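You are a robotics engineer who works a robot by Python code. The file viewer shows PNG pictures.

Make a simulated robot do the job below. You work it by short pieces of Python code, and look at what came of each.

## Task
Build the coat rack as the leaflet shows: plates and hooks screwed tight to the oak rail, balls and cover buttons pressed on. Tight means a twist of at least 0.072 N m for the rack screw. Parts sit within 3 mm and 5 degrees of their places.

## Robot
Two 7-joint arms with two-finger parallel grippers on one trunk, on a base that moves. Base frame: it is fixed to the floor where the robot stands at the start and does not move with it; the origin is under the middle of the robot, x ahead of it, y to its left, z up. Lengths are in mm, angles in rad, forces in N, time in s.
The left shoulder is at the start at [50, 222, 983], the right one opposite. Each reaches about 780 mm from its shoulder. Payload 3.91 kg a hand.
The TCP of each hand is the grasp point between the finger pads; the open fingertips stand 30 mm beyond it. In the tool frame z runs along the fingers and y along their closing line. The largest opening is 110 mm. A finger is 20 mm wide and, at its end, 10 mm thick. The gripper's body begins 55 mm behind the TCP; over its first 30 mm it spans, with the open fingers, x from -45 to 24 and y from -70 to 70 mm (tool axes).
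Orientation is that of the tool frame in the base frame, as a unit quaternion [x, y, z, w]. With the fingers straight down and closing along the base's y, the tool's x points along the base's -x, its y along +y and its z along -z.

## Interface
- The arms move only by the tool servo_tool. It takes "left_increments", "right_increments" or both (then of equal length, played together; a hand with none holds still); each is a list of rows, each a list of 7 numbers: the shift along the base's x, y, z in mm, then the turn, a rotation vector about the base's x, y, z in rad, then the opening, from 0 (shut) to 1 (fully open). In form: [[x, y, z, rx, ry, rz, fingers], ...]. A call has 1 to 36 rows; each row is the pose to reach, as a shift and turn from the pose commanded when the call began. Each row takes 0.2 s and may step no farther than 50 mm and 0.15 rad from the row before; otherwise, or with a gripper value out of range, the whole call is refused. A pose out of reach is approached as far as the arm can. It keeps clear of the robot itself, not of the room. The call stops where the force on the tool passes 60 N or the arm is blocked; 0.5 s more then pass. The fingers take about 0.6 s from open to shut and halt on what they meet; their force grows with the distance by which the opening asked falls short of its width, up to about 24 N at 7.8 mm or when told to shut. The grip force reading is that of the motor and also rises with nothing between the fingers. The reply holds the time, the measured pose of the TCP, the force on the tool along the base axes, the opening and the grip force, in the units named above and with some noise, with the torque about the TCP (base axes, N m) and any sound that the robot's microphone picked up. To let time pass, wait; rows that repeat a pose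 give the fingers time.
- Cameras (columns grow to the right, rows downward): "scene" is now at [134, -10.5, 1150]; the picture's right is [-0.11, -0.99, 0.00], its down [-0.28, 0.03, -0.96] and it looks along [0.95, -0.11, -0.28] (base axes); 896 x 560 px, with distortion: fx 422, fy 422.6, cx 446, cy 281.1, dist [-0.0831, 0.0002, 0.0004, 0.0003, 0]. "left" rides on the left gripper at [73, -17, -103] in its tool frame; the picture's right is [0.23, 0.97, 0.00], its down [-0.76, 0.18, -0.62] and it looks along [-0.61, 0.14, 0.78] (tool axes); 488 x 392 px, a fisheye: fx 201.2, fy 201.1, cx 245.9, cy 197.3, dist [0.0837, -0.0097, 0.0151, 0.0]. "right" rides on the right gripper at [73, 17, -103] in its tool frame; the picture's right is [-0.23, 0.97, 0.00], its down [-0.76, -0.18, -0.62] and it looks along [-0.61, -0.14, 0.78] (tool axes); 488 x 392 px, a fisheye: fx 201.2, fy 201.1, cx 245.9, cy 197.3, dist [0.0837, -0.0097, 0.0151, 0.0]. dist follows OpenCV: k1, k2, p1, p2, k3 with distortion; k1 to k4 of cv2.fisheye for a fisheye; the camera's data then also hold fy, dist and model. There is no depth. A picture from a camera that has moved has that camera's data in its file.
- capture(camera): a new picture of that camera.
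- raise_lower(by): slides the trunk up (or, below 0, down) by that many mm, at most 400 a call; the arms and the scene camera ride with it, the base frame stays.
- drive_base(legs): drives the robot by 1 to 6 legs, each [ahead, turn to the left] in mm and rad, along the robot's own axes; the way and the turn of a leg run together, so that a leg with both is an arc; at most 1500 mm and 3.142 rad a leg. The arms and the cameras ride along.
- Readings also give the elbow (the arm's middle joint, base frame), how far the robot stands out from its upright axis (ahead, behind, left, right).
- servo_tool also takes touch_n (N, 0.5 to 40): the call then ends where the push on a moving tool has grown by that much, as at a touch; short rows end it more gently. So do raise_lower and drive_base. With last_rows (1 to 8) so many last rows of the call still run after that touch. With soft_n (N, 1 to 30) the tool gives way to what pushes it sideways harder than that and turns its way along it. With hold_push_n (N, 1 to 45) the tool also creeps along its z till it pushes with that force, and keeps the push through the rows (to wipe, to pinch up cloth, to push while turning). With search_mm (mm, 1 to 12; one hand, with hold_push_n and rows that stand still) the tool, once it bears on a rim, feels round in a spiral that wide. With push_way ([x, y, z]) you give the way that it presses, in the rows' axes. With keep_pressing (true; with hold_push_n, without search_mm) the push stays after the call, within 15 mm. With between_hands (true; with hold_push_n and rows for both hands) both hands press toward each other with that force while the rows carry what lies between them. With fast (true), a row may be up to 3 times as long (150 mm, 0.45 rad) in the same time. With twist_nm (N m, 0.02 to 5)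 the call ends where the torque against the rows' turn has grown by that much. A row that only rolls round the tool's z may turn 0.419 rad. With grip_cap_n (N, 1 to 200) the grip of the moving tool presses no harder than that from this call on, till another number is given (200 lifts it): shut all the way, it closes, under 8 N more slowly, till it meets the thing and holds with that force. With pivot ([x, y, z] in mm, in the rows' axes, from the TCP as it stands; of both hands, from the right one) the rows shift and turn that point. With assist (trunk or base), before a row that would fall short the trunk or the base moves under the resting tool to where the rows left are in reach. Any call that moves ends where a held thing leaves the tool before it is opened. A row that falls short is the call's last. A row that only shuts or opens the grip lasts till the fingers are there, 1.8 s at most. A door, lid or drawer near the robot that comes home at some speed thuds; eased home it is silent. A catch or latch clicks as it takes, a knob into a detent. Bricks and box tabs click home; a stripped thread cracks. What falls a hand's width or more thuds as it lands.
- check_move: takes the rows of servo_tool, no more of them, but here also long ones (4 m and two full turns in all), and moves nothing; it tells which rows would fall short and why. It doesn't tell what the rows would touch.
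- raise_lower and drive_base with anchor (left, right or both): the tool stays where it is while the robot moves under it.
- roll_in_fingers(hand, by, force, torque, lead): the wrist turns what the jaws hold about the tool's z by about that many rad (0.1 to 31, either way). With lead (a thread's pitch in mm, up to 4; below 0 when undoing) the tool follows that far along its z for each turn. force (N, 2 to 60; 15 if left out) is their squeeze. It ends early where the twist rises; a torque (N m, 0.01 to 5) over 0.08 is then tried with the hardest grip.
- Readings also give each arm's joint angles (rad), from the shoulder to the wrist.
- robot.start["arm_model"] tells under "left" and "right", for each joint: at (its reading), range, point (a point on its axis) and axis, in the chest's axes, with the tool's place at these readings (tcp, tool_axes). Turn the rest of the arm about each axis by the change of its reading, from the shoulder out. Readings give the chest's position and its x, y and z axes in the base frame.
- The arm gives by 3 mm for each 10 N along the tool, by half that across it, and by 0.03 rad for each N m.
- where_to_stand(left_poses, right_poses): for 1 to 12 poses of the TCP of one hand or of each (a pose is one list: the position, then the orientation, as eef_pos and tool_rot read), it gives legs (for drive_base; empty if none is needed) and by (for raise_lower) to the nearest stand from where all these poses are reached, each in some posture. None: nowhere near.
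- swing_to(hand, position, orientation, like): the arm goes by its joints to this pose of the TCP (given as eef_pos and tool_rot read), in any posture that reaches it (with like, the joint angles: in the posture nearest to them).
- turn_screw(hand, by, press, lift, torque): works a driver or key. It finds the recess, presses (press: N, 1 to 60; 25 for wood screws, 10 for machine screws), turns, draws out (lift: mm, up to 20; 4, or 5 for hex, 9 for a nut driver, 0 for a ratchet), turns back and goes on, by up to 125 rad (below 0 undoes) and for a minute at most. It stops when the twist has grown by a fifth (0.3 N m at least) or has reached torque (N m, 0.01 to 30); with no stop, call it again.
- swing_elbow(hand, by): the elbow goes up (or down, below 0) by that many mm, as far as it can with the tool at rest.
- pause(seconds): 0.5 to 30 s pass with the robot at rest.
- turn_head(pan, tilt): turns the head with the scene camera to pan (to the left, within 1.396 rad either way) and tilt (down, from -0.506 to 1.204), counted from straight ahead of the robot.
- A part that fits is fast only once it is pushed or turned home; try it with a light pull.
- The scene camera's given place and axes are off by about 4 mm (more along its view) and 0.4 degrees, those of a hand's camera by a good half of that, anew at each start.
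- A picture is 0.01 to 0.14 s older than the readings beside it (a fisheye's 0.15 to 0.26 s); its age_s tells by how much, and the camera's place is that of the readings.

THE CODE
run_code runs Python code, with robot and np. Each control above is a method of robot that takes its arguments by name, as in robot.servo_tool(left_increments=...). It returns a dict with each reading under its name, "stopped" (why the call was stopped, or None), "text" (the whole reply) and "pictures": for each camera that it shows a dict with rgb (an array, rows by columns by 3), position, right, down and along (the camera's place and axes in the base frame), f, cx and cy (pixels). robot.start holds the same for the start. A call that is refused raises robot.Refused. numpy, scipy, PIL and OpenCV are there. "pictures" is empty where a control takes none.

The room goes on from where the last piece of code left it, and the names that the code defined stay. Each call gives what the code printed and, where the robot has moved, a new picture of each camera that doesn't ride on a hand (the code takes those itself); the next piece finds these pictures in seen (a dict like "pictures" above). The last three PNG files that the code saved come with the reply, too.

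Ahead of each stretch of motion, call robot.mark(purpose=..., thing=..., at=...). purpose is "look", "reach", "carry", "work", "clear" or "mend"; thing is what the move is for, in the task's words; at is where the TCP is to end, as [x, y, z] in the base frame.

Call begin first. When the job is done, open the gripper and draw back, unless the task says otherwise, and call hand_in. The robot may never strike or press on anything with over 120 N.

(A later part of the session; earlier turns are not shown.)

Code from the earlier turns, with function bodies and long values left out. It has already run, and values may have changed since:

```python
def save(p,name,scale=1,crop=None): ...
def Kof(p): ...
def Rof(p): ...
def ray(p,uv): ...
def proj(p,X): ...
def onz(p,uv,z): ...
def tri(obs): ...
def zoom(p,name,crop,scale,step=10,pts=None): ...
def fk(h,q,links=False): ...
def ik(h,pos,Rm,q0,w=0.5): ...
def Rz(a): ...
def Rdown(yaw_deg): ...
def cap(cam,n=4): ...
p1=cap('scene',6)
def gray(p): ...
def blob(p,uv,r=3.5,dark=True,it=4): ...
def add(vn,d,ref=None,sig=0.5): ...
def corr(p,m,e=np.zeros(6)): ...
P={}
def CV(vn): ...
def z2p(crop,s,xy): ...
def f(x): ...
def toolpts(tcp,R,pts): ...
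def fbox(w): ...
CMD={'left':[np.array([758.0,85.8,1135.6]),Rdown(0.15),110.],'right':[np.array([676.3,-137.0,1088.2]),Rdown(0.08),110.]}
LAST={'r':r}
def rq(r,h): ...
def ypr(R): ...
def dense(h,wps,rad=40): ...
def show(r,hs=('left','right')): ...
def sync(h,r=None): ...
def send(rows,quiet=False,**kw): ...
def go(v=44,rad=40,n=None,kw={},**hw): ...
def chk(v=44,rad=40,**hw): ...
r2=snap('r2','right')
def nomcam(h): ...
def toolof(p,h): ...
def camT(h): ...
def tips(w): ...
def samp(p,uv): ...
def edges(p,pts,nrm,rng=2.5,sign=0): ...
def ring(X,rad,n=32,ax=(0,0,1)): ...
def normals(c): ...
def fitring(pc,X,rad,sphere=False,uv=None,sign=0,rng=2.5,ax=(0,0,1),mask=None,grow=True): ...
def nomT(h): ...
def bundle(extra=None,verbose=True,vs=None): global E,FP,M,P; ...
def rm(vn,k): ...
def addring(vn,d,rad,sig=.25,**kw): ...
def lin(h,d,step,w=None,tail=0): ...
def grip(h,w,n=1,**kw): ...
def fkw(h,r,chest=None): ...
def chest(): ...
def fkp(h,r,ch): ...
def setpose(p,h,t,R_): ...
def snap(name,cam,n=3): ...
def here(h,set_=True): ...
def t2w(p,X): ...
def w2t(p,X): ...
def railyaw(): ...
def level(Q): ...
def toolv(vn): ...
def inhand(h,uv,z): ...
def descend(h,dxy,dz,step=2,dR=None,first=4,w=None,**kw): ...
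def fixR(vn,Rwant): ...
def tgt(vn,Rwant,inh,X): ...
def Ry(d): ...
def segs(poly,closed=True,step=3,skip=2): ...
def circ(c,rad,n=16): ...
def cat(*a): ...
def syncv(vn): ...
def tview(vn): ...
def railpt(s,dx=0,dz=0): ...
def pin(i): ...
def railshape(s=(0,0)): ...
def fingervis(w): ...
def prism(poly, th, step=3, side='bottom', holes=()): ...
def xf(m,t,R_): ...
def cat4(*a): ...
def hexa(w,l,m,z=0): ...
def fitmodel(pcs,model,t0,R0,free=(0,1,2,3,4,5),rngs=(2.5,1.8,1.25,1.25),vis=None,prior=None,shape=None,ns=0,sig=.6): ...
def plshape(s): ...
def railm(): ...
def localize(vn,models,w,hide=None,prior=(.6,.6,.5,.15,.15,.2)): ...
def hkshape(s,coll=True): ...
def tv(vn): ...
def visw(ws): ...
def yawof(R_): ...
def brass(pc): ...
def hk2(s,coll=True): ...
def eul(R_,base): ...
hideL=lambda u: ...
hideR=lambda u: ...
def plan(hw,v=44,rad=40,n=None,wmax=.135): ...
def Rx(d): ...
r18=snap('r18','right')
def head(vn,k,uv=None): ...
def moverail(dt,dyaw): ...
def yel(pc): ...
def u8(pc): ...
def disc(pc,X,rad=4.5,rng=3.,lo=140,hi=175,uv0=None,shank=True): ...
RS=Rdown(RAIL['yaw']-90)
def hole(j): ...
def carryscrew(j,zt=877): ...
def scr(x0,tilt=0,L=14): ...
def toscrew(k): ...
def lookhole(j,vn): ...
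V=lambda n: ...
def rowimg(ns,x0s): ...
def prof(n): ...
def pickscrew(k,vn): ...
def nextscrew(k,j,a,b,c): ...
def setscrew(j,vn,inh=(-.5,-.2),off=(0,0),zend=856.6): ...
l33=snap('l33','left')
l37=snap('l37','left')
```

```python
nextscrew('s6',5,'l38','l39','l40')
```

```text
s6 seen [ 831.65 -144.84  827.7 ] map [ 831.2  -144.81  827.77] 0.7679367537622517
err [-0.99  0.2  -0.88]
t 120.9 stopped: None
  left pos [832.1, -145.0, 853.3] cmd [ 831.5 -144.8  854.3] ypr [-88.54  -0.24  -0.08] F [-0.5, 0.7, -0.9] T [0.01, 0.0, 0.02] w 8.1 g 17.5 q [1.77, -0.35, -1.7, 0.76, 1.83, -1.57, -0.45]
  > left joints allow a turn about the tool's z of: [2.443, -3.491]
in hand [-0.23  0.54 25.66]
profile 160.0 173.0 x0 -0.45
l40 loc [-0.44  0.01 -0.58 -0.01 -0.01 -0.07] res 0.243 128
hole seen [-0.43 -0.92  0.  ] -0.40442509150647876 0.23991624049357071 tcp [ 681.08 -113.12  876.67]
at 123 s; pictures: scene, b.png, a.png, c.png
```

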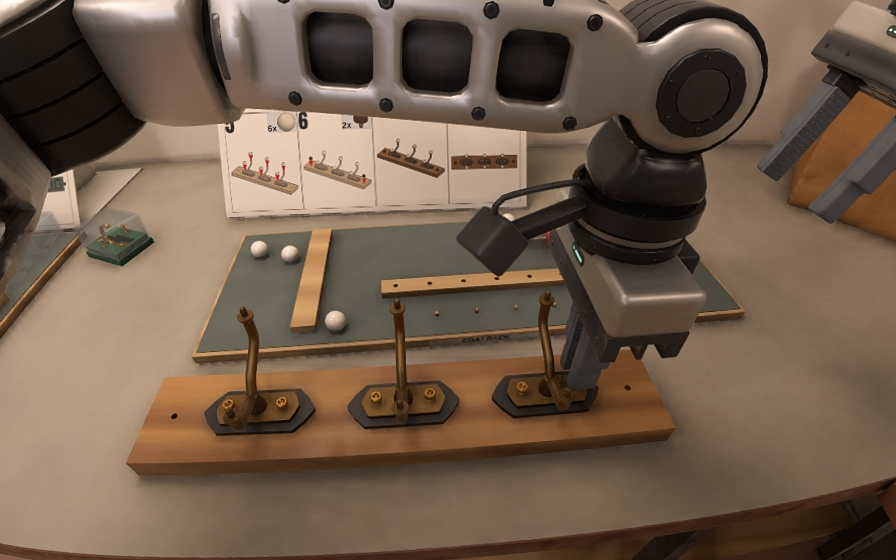

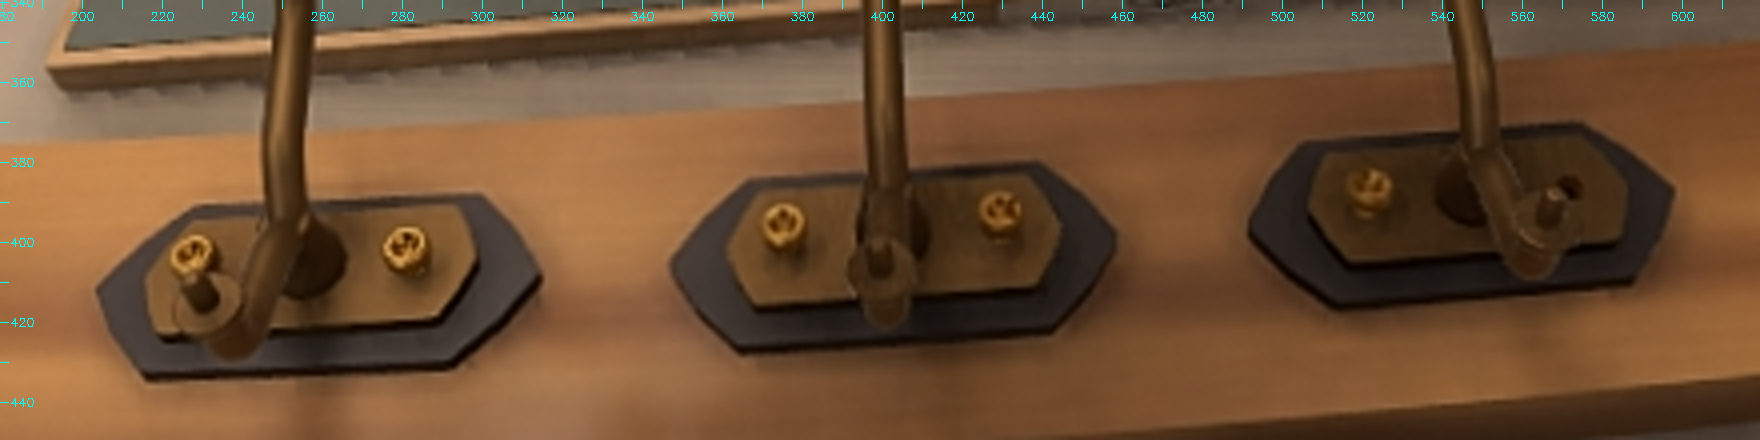

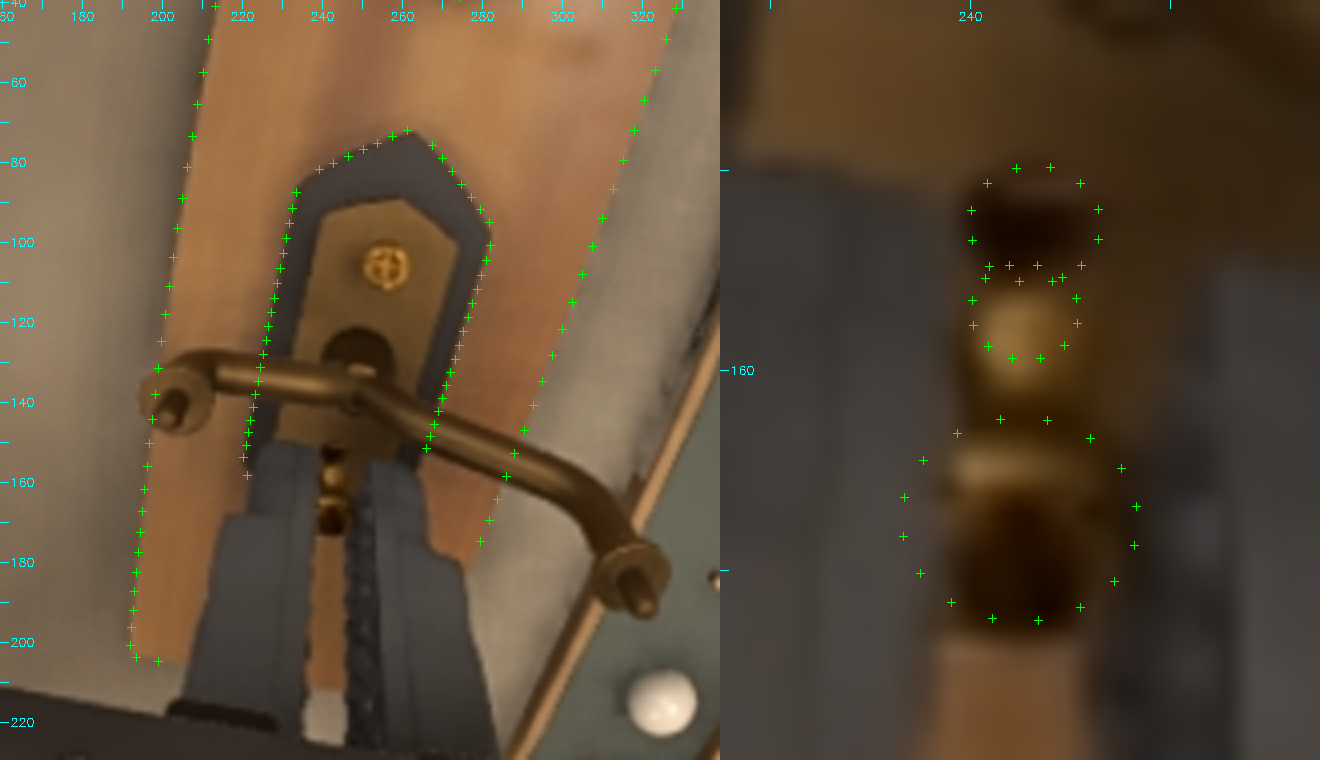

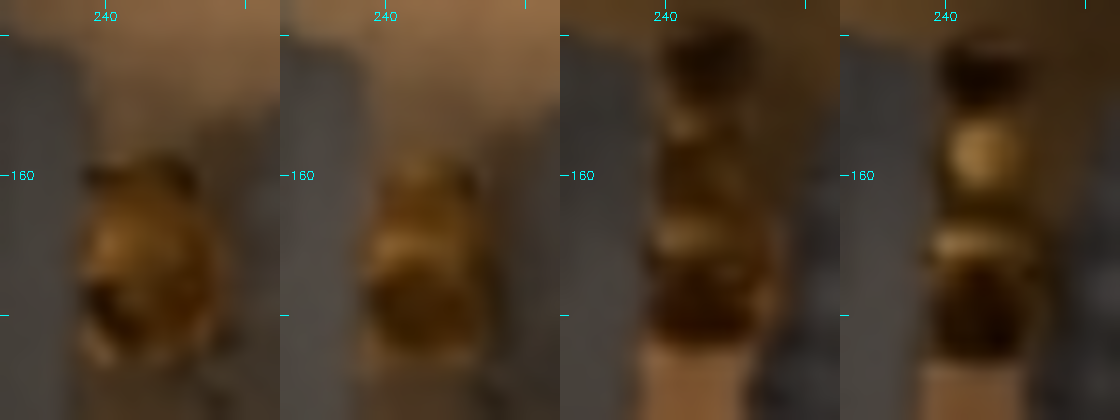

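```python
r=setscrew(5,'l40',inh=(-.45,-.25),off=(-.25,-.35))
l41=snap('l41','left');r41=snap('r41','right')
zoom(l41,'a.png',(195,85,295,205),7,pts=proj(CV('l41'),[hole(5)]))
zoom(r41,'b.png',(270,0,430,140),8)
```

```text
corr [-0.25  0.17]
t 126.5 stopped: stopped in row 14 (left hand): the force on the tool changed by as much as was asked; the commanded pose now lies on the row's line, as far along as the tool got
  left pos [681.1, -112.7, 857.0] cmd [ 681.1 -112.7  857. ] ypr [-88.06  -0.16   0.  ] F [1.1, 0.0, 0.3] T [0.02, 0.0, 0.05] w 8.1 g 17.9 q [1.89, -0.1, -1.65, 1.62, 1.88, -1.45, 0.14]
  > left joints allow a turn about the tool's z of: [3.142, -3.316]
  > stopped in row 14 (left hand): the force on the tool changed by as much as was asked; the commanded pose now lies on the row's line, as far along as the tool got
tcp [ 680.85 -113.14  858.82] [-88.02  -0.23  -0.12]
at 126 s; pictures: scene, a.png, b.png
```

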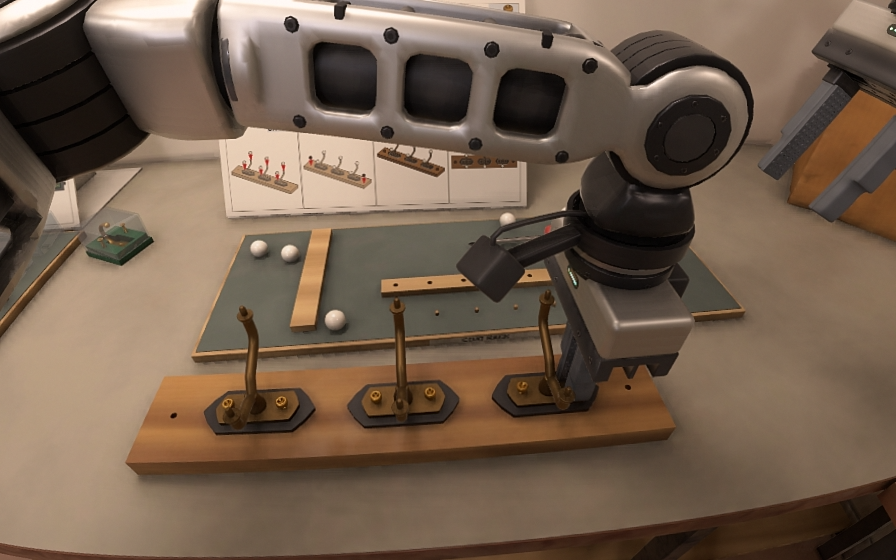

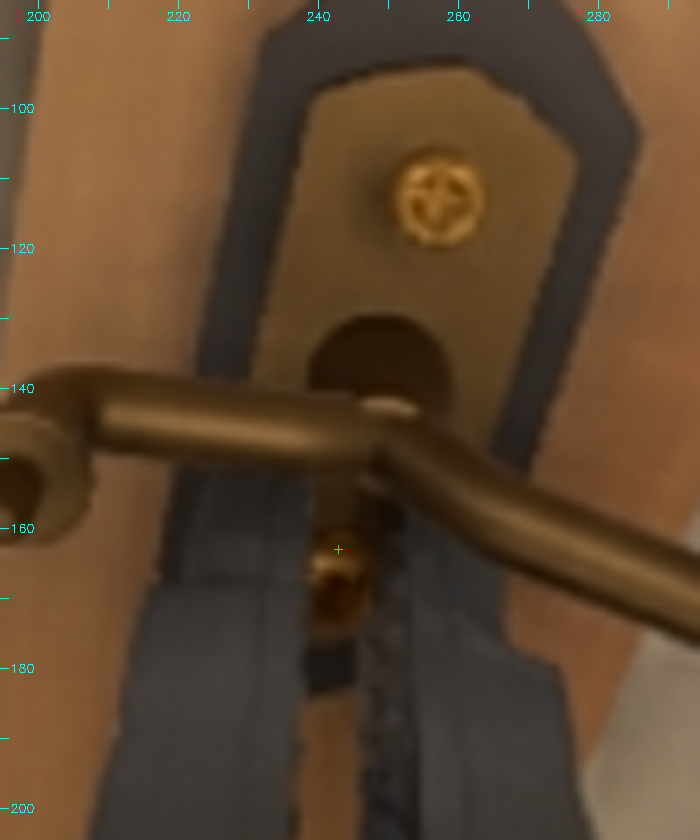

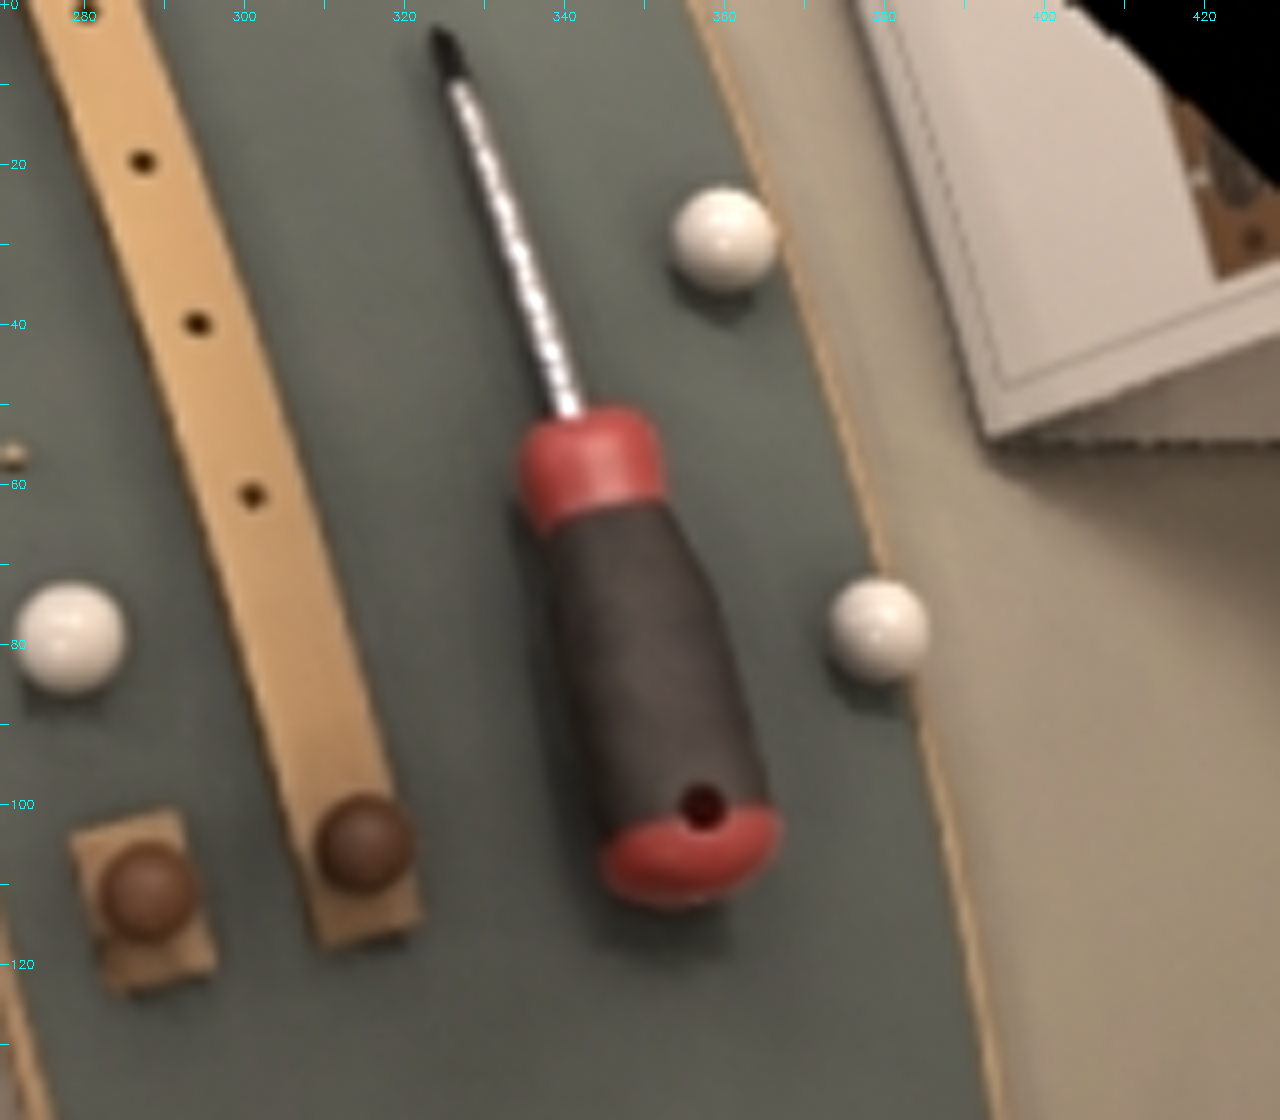

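```python
tip,e=tri([(CV('p1'),(467.7,242)),(CV('r18'),(324.2,2.8)),(CV('l2'),(114.3,147.6)),(CV('r1'),(302.8,185.4))]);print(tip,e)
KN=np.array([98,106,114,124,134,146,160,174,186.])
def silh(pc,A,a,S,Rr):
    C=A+S[:,None]*a;n=np.cross(a,C-pc['position']);n/=np.linalg.norm(n,axis=1)[:,None];d=np.linalg.norm(np.cross(a,C-pc['position']),axis=1)
    Rr=Rr/np.sqrt(1-(Rr/d)**2);return np.vstack([C+Rr[:,None]*n,C-Rr[:,None]*n])
DS=np.r_[np.arange(12,88,4.),np.arange(99,187,3.)]
def fitdrv(pcs,A,a,prof_,fitprof=True,vis=None,rngs=(4,2.5,1.5,1.25),prior=(5,5,5,5),S=None):
    S=DS if S is None else S
    a=a/np.linalg.norm(a);e1=np.cross(a,[.3,.1,1]);e1/=np.linalg.norm(e1);e2=np.cross(a,e1);x=np.zeros(4+len(prof_));npar=len(x) if fitprof else 4
    def mod(x):
        A2=A+x[0]*e1+x[1]*e2;B=A+a*190+x[2]*e1+x[3]*e2;a2=(B-A2)/np.linalg.norm(B-A2);pr=prof_+x[4:]
        return A2,a2,np.where(S<92,pr[0],np.interp(S,KN,pr[1:]))
    for rg in rngs:
        A2,a2,Rr=mod(x);D=[]
        for i,pc in enumerate(pcs):
            X=silh(pc,A2,a2,S,Rr);c=proj(pc,X);tg=proj(pc,X+.3*a2)-c;tg/=np.linalg.norm(tg,axis=1)[:,None];n=np.c_[tg[:,1],-tg[:,0]]
            ok=(c[:,0]>4)&(c[:,1]>4)&(c[:,0]<pc['rgb'].shape[1]-4)&(c[:,1]<pc['rgb'].shape[0]-4)
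            if pc['model']=='fisheye': ok&=np.hypot(c[:,0]-245.9,c[:,1]-197.3)<238
            if vis: ok&=vis(i,pc,X)
            off,wt=edges(pc,c[ok],n[ok],min(rg,2.) if False else rg);D.append((pc,ok,c[ok]+n[ok]*off[:,None],n[ok],np.minimum(wt/np.median(wt),1)))
        def res(y):
            z=x.copy();z[:npar]=y;A2,a2,Rr=mod(z);return np.concatenate([((proj(pc,silh(pc,A2,a2,S,Rr)[ok])-e)*n).sum(1) for pc,ok,e,n,w in D])
        w0=np.concatenate([d[4] for d in D]);y=x[:npar];e=res(y);J=np.array([(res(y+1e-3*np.eye(npar)[k])-e)/1e-3 for k in range(npar)]).T;dy=np.zeros(npar)
        Pi=1/np.r_[prior,np.full(len(prof_),3.)][:npar]**2
        for it in range(8):
            w=w0/(1+((e+J@dy)/(max(.4,rg*.6**it*.6)))**2)/.36;dy=np.linalg.solve(J.T@(J*w[:,None])+np.diag(Pi),-J.T@(w*e)-Pi*y)
        x[:npar]=y+dy
    A2,a2,Rr=mod(x);return A2,a2,prof_+x[4:],np.median(np.abs(e+J@dy))
dv=['p1','r2','r18','l2','r1']
A_,a_,DP,e=fitdrv([CV(v) for v in dv],tip,np.array([897,-243,828])-tip,np.array([2.5,13,13,12.5,14.5,16,16,16,16,16.]));print(A_,a_,DP,e)
A_,a_,DP,e=fitdrv([CV(v) for v in dv],A_,a_,DP);print(A_,a_,DP,e)
def dpts(pc,A,a): return proj(pc,np.vstack([silh(pc,A,a,DS,np.where(DS<92,DP[0],np.interp(DS,KN,DP[1:]))),A+np.arange(0,211,10)[:,None]*a]))
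zoom(r2,'a.png',(285,60,488,160),8,pts=dpts(CV('r2'),A_,a_));zoom(p1,'b.png',(460,200,640,265),9,pts=dpts(CV('p1'),A_,a_));zoom(r18,'c.png',(300,0,390,125),7,pts=dpts(CV('r18'),A_,a_))
```

```text
[893.03 -48.42 817.03] [array([0.3, 0.3]), array([-0.3,  0.4]), array([-0.6,  1.2]), array([ 0.4, -0.2])]
[889.92 -48.39 818.56] [ 0.04 -1.    0.05] [ 0.01 13.97 12.4  12.65 15.12 16.16 16.33 16.86 16.44 13.38] 0.20793951301668034
[889.9  -48.39 818.6 ] [ 0.04 -1.    0.05] [-0.   14.03 12.36 12.68 15.13 16.16 16.33 16.86 16.48 12.73] 0.20722827212420067
at 126 s; pictures: a.png, b.png, c.png
```

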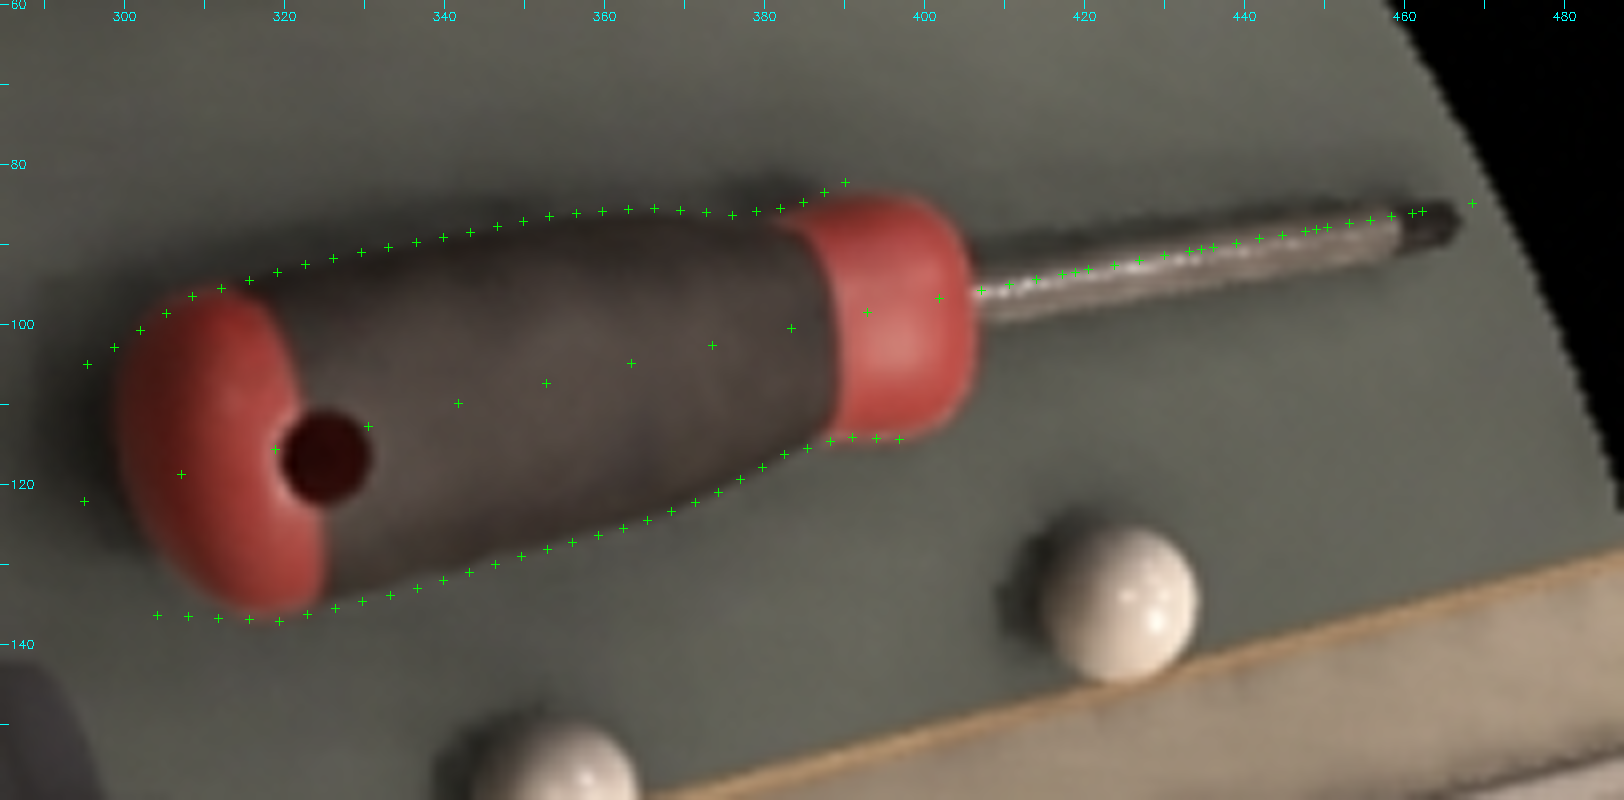

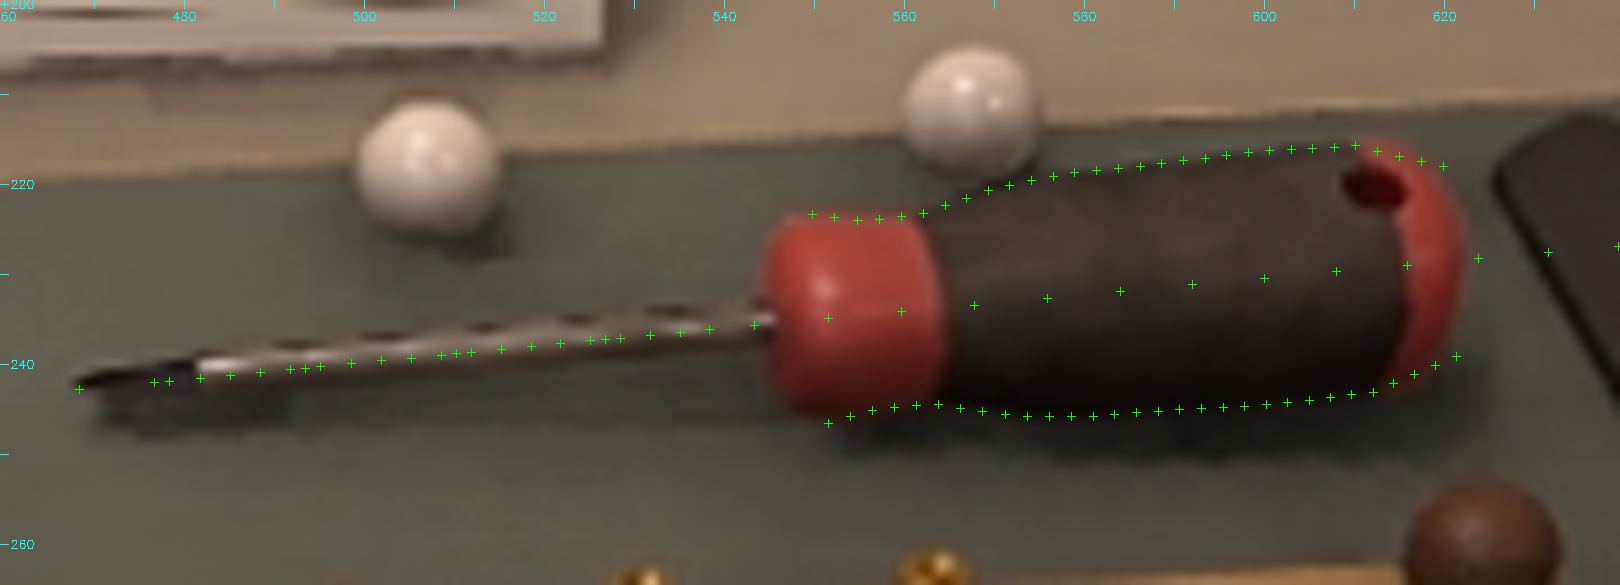

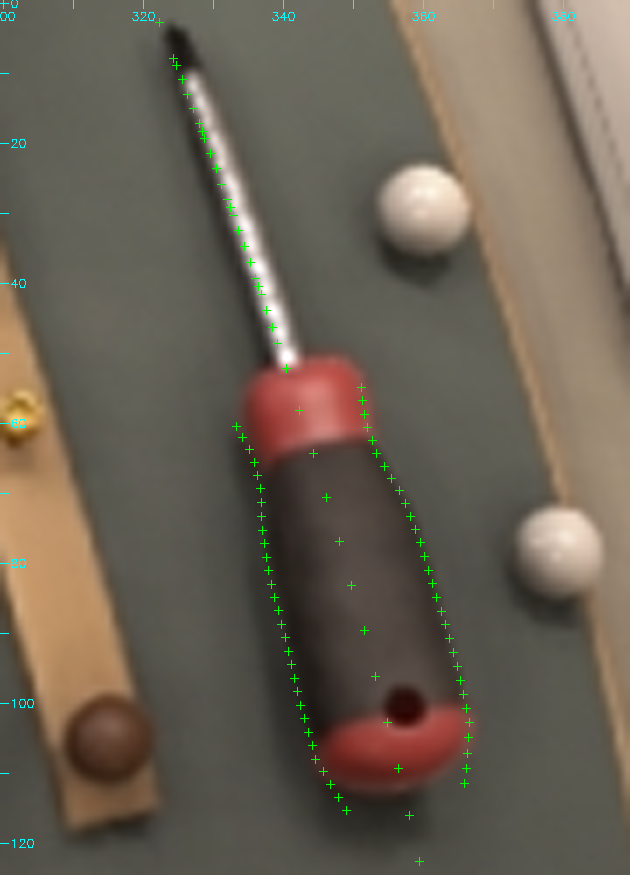

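```python
DP=np.array([2.7,12.7,12.7,12.7,15.0,16.1,16.3,16.6,16.4,12.7]);DS=np.r_[np.arange(100,179,3.)]
a0=np.array([897.5,-235,828])-tip
A_,a_,DP,e=fitdrv([CV(v) for v in('p1','r2','r18','r1')],tip,a0,DP,rngs=(2,1.5,1.25),prior=(.15,.15,3,3));print(A_,a_*100,DP,e)
DRV0=(A_.copy(),a_.copy())
Cc=A_+103*a_;u=-a_;dyaw=np.degrees(np.arctan2(-u[0],u[1]));print(Cc,dyaw)
Rp=Rz(np.radians(dyaw))@Rx(-25)@Rdown(-90);Tp=Cc-Rp@[0,-.2,23.6];print(Tp,Rp[:,2])
def dframe(u):
    u=np.array(u,float)/np.linalg.norm(u);x=np.array([1.,0,0]);x-=u*(x@u);x/=np.linalg.norm(x);return np.c_[x,u,np.cross(x,u)]
def lpose(C,u): 
    R_=dframe(u)@dframe(-DRV0[1]).T@Rp;return np.array(C)-R_@[0,-.2,23.6],R_
qL=np.array(LAST['r']['left_joint angles']);qR=np.array(LAST['r']['right_joint angles']);ch=chest()
print('pick',ik('left',Tp-ch,Rp,qL))
for ph,C in((35,[775,-20,965]),(45,[775,-20,985]),(40,[780,-10,975]),(50,[790,-20,990])):
    u_=np.array([0,np.cos(np.radians(ph)),-np.sin(np.radians(ph))]);T_,R_=lpose(C,u_);q,e=ik('left',T_-ch,R_,qL)
    Rr=Rx(90-ph)@Rdown(-90);Tr=np.array(C)-55*u_;q2,e2=ik('right',Tr-ch,Rr,qR)
    print(ph,q.round(2),round(e,2),(fk('left',q,True)[2][3]+ch).round(0),q2.round(2),round(e2,2),(fk('right',q2,True)[2][3]+ch).round(0))
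here('left');p_=CMD['left'][0]
wl=[(np.r_[p_[:2],955],RS,20),([850,-118,935],Rp,36),(Tp-Rp[:,2]*55,Rp,36),(Tp-Rp[:,2]*28,Rp,36)]
ph=42;uH=np.array([0,np.cos(np.radians(ph)),-np.sin(np.radians(ph))]);CH=np.array([780,-15,980.]);TH,RH=lpose(CH,uH)
chk(left=wl+[(Tp,Rp,36),(Tp+[0,0,50],Rp,0),(TH,RH,0)])
RRH=Rx(90-ph)@Rdown(-90);chk(right=[(CH-uH*140,RRH,48),(CH-uH*55,RRH,48)])
```

```text
[893.02 -48.42 817.03] [  1.78 -99.77   6.56] [ 2.7  13.34 12.43 12.67 15.14 16.19 16.29 16.69 16.49 12.21] 0.22433761623588738
[ 894.85 -151.18  823.79] 1.0194045189863818
[ 894.87 -141.2   845.17] [ 0.01 -0.42 -0.91]
pick (array([ 1.64, -0.16, -1.57,  0.76,  1.88, -1.26, -0.67]), np.float64(0.004907229228248623))
35 [ 1.53  0.7  -1.18  1.87  2.03 -1.01 -0.44] 0.0 [653. 399. 982.] [ 1.87  0.91 -1.55  1.86 -0.74  0.98 -0.71] 0.0 [ 603. -445. 1045.]
45 [ 1.4   0.72 -1.06  1.89  2.07 -0.93 -0.5 ] 0.0 [646. 406. 955.] [ 2.    0.79 -1.55  1.77 -0.79  1.15 -0.58] 0.0 [ 616. -420. 1079.]
40 [ 1.46  0.73 -1.11  1.87  2.08 -0.99 -0.5 ] 0.0 [646. 408. 968.] [ 1.93  0.82 -1.55  1.8  -0.78  1.05 -0.63] 0.0 [ 617. -426. 1064.]
50 [ 1.31  0.7  -0.99  1.84  2.09 -0.92 -0.58] 0.0 [647. 400. 935.] [ 2.04  0.71 -1.56  1.66 -0.81  1.25 -0.57] 0.0 [ 627. -400. 1093.]
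17 every row is in reach
9 every row is in reach
at 126 s; pictures: scene
```

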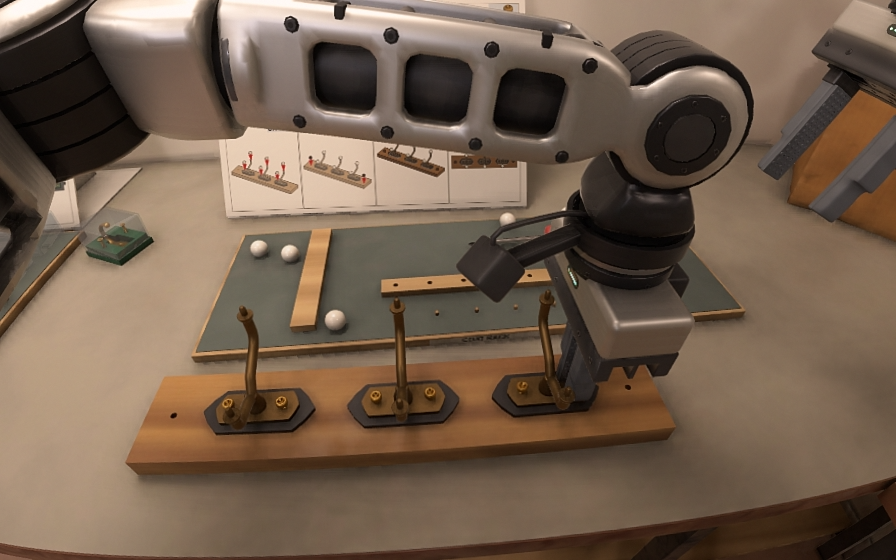

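```python
robot.mark(purpose='clear',thing='screw',at=[681,-113,955])
grip('left',16,quiet=True)
robot.mark(purpose='reach',thing='screwdriver',at=list(Tp.round(1)))
r=go(v=40,rad=25,left=wl,kw=dict(grip_cap_n=200));print(r['left_elbow'])
l42=snap('l42','left');r42=snap('r42','right');p42=snap('p42','scene');print(l42['tool'][0],ypr(l42['tool'][1]))
zoom(l42,'a.png',(170,20,320,240),5,pts=dpts(CV('l42'),A_,a_))
zoom(p42,'b.png',(180,340,620,450),4)
```

```text
t 129.6 stopped: None
  left pos [896.5, -128.3, 870.2] cmd [ 894.7 -129.4  870.6] ypr [-89.29  -0.16 -24.83] F [0.5, -0.1, -1.3] T [0.02, -0.01, 0.04] w 36.3 g 0.0 q [1.66, -0.12, -1.5, 0.8, 1.85, -1.33, -0.66]
  > left joints allow a turn about the tool's z of: [2.269, -3.665]
[704.2, 165.9, 1011.6]
[ 894.58 -128.79  870.23] [-89.43  -0.19 -24.78]
at 130 s; pictures: scene, a.png, b.png
```

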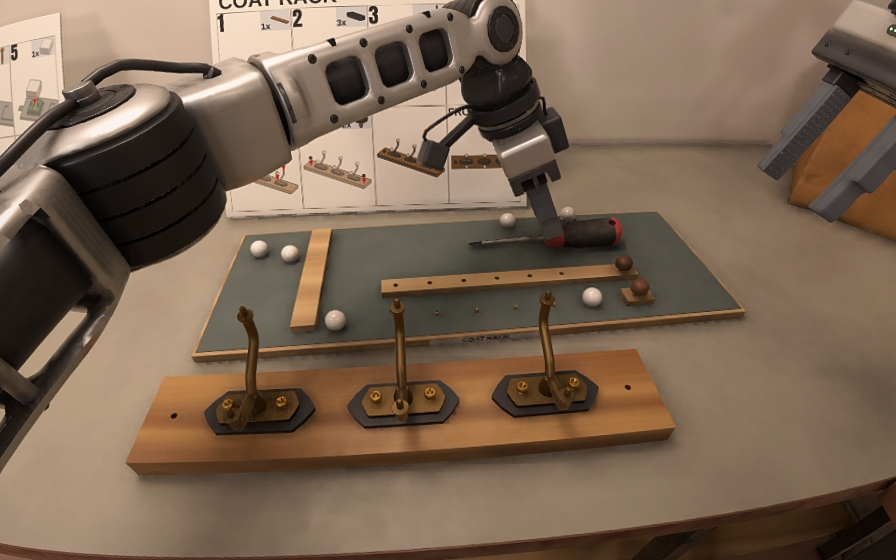

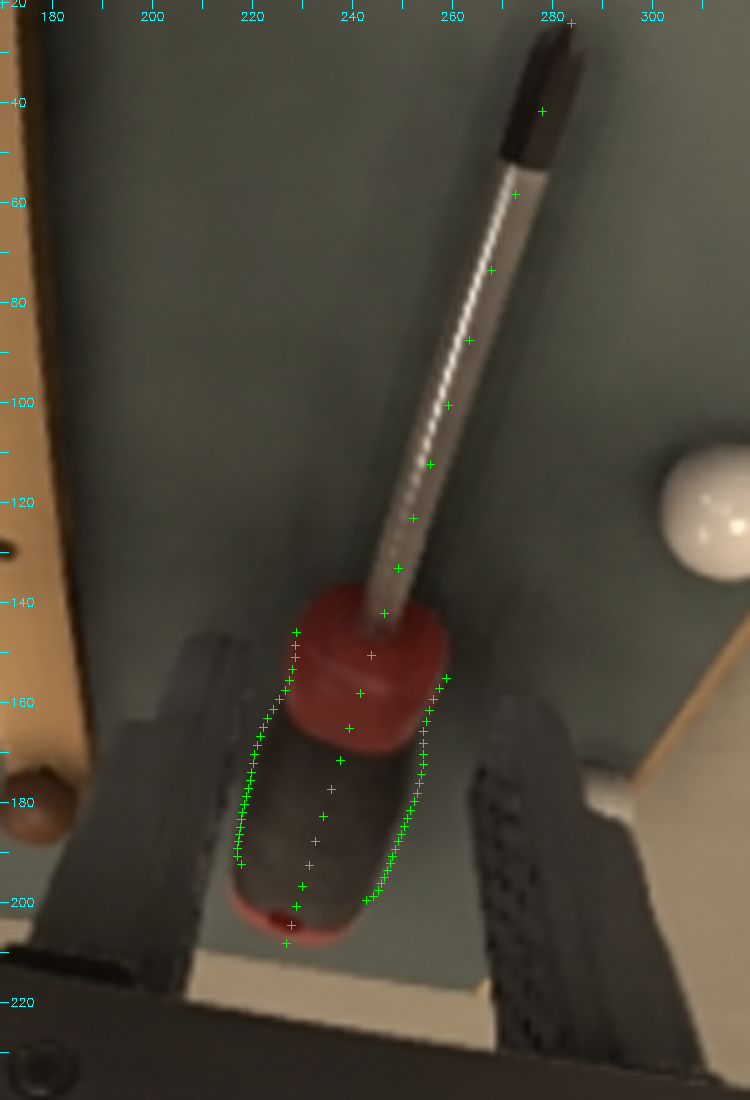

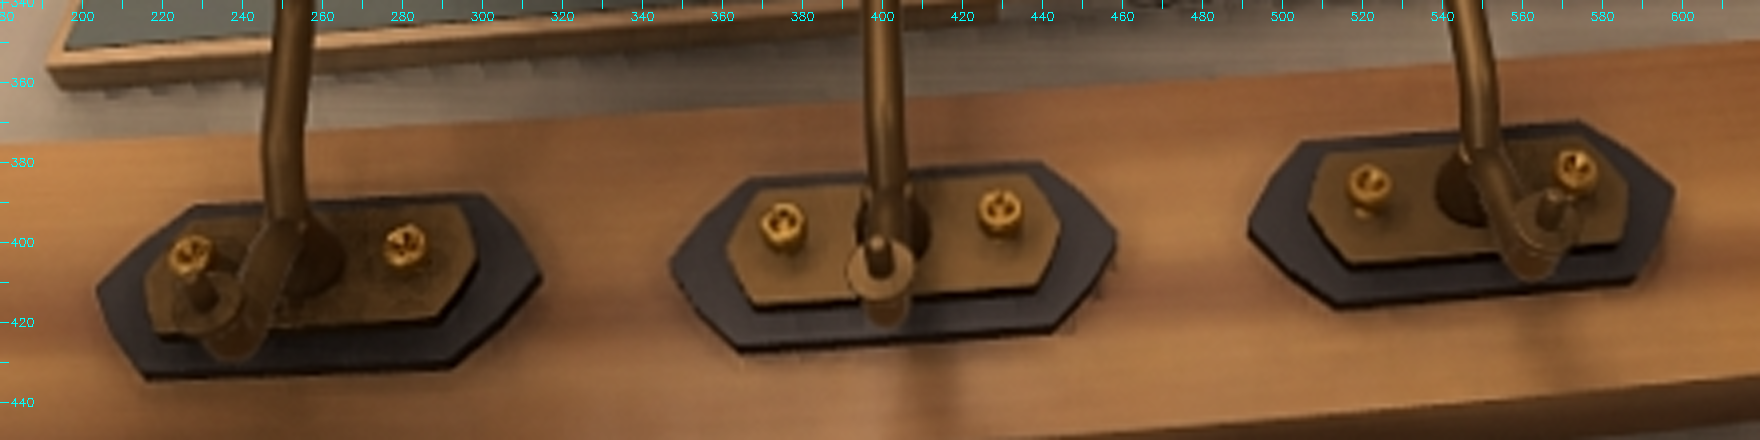

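```python
here('left')
r=go(v=10,left=[(Tp-Rp[:,2]*12,Rp,36),(Tp,Rp,34)],kw=dict(quiet=True));print(here('left',0)[0]-Tp,r['left_wrist_force'])
r=grip('left',0)
l43=snap('l43','left');r43=snap('r43','right');p43=snap('p43','scene');PICK=(l43['tool'][0].copy(),l43['tool'][1].copy())
zoom(l43,'a.png',(170,0,320,240),5,pts=dpts(CV('l43'),A_,a_))
zoom(r43,'b.png',(300,0,400,125),7,pts=dpts(CV('r43'),A_,a_))
```

```text
[ 0.77 -0.01  0.07] [0.7, -0.6, -0.5]
t 131.5 stopped: None
  left pos [896.5, -141.2, 844.2] cmd [ 894.9 -141.2  845.2] ypr [-88.91  -0.33 -25.24] F [-0.5, -0.7, -1.0] T [0.02, -0.01, -0.04] w 26.0 g 23.6 q [1.61, -0.16, -1.5, 0.75, 1.82, -1.29, -0.67]
  > left joints allow a turn about the tool's z of: [2.269, -3.665]
at 132 s; pictures: scene, a.png, b.png
```

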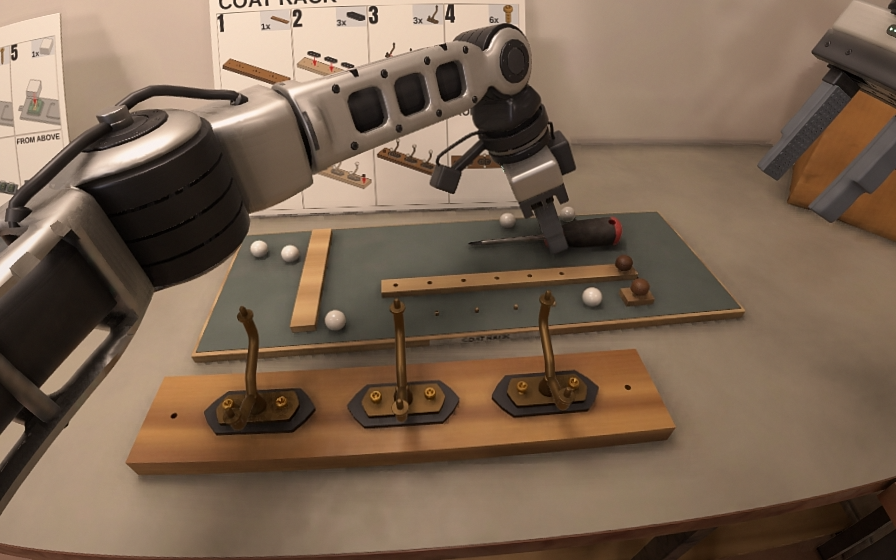

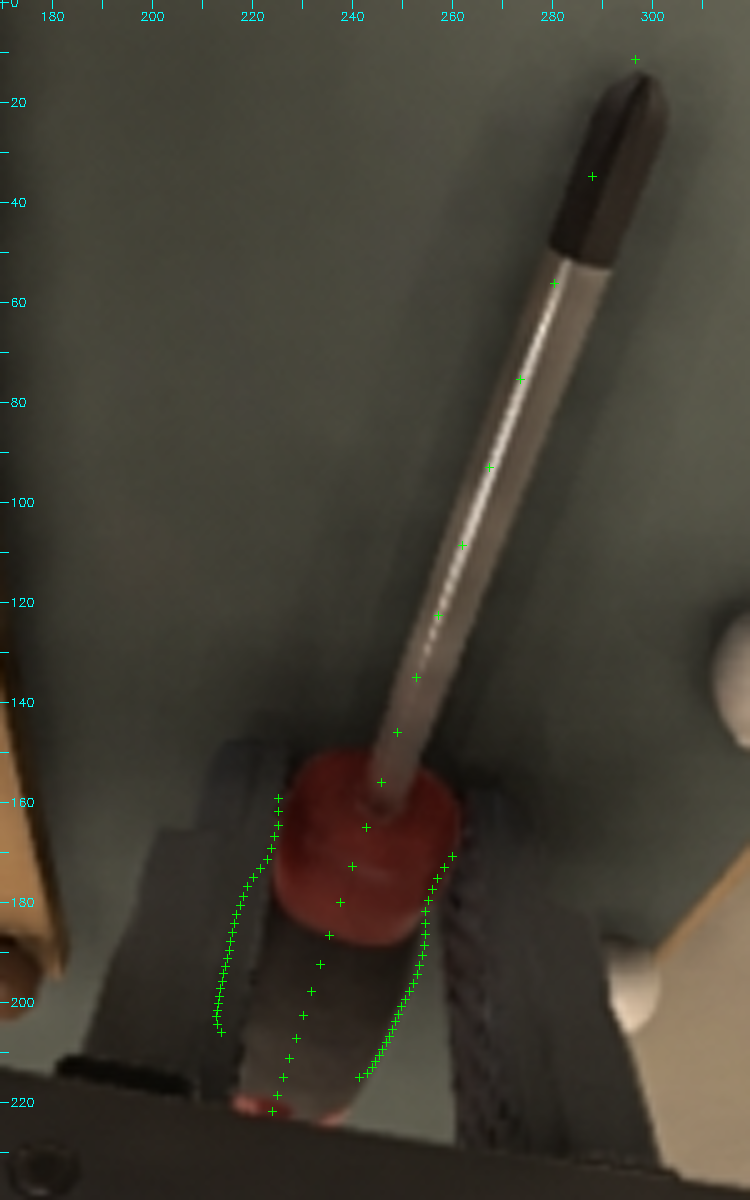

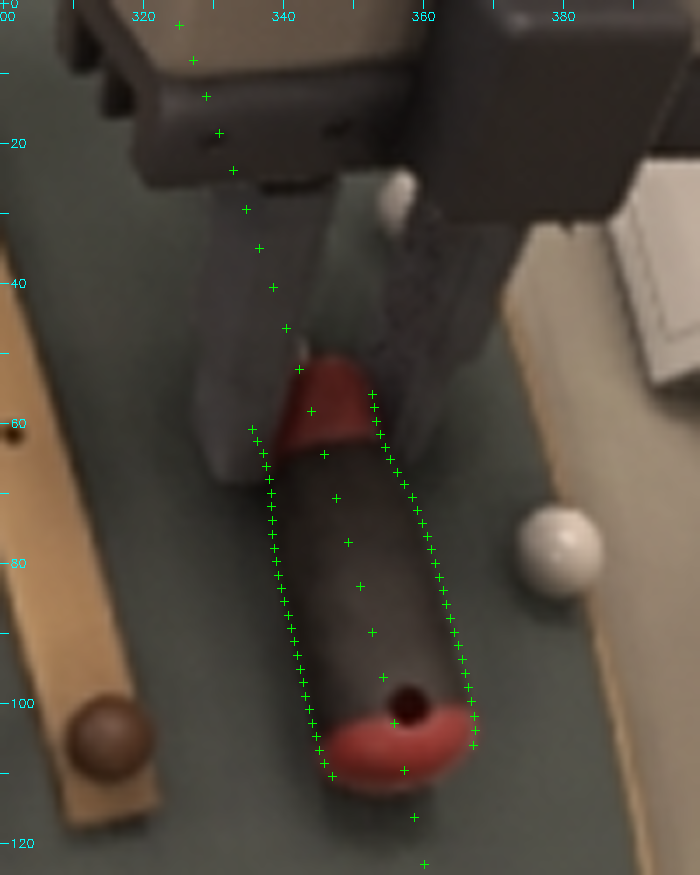

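```python
ph=38;uH=np.array([0,np.cos(np.radians(ph)),-np.sin(np.radians(ph))]);CH=np.array([780,-15,975.]);TH,RH=lpose(CH,uH);RRH=Rx(90-ph)@Rdown(-90)
here('left');here('right')
wl=[(CMD['left'][0]+[0,4,55],None,0),(TH,RH,0)];wr=[(CH-uH*200,RRH,48),(CH-uH*140,RRH,48)]
chk(left=wl,right=wr)
robot.mark(purpose='carry',thing='screwdriver',at=list(TH.round(1)))
r=go(v=30,left=wl,right=wr);print(r['left_elbow'],r['right_elbow'])
l44=snap('l44','left');r44=snap('r44','right');p44=snap('p44','scene')
tt,Rt=PICK;Al=(DRV0[0]-tt)@Rt;al=DRV0[1]@Rt
A_=t2w(l44,Al);a_=l44['tool'][1]@al
zoom(l44,'a.png',(170,0,320,240),4,pts=dpts(CV('l44'),A_,a_))
zoom(r44,'b.png',(170,60,330,240),5,pts=dpts(CV('r44'),A_,a_))
c_=proj(CV('p44'),A_+a_*100).astype(int)
zoom(p44,'c.png',(c_[0]-150,c_[1]-130,c_[0]+170,c_[1]+110),4,pts=dpts(CV('p44'),A_,a_))
```

```text
9 every row is in reach
t 133.9 stopped: None
  left pos [781.1, 7.1, 985.2] cmd [780.2   5.3 987.1] ypr [-89.94  -0.22 -59.15] F [0.1, -1.1, -0.9] T [0.02, -0.01, 0.03] w 26.0 g 24.1 q [1.51, 0.72, -1.16, 1.86, 2.07, -1.0, -0.48]
  right pos [781.4, -125.8, 1061.6] cmd [ 780.  -125.3 1061.2] ypr [-89.96  -0.07  51.9 ] F [-0.5, 0.5, -0.6] T [0.0, 0.01, -0.02] w 49.0 g 0.1 q [2.04, 0.96, -1.54, 1.69, -0.63, 1.26, -0.74]
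  > left joints allow a turn about the tool's z of: [2.618, -4.014]
  > right joints allow a turn about the tool's z of: [4.189, -2.443]
[650.7, 403.8, 977.7] [582.5, -454.3, 1069.6]
at 134 s; pictures: scene, a.png, b.png, c.png
```

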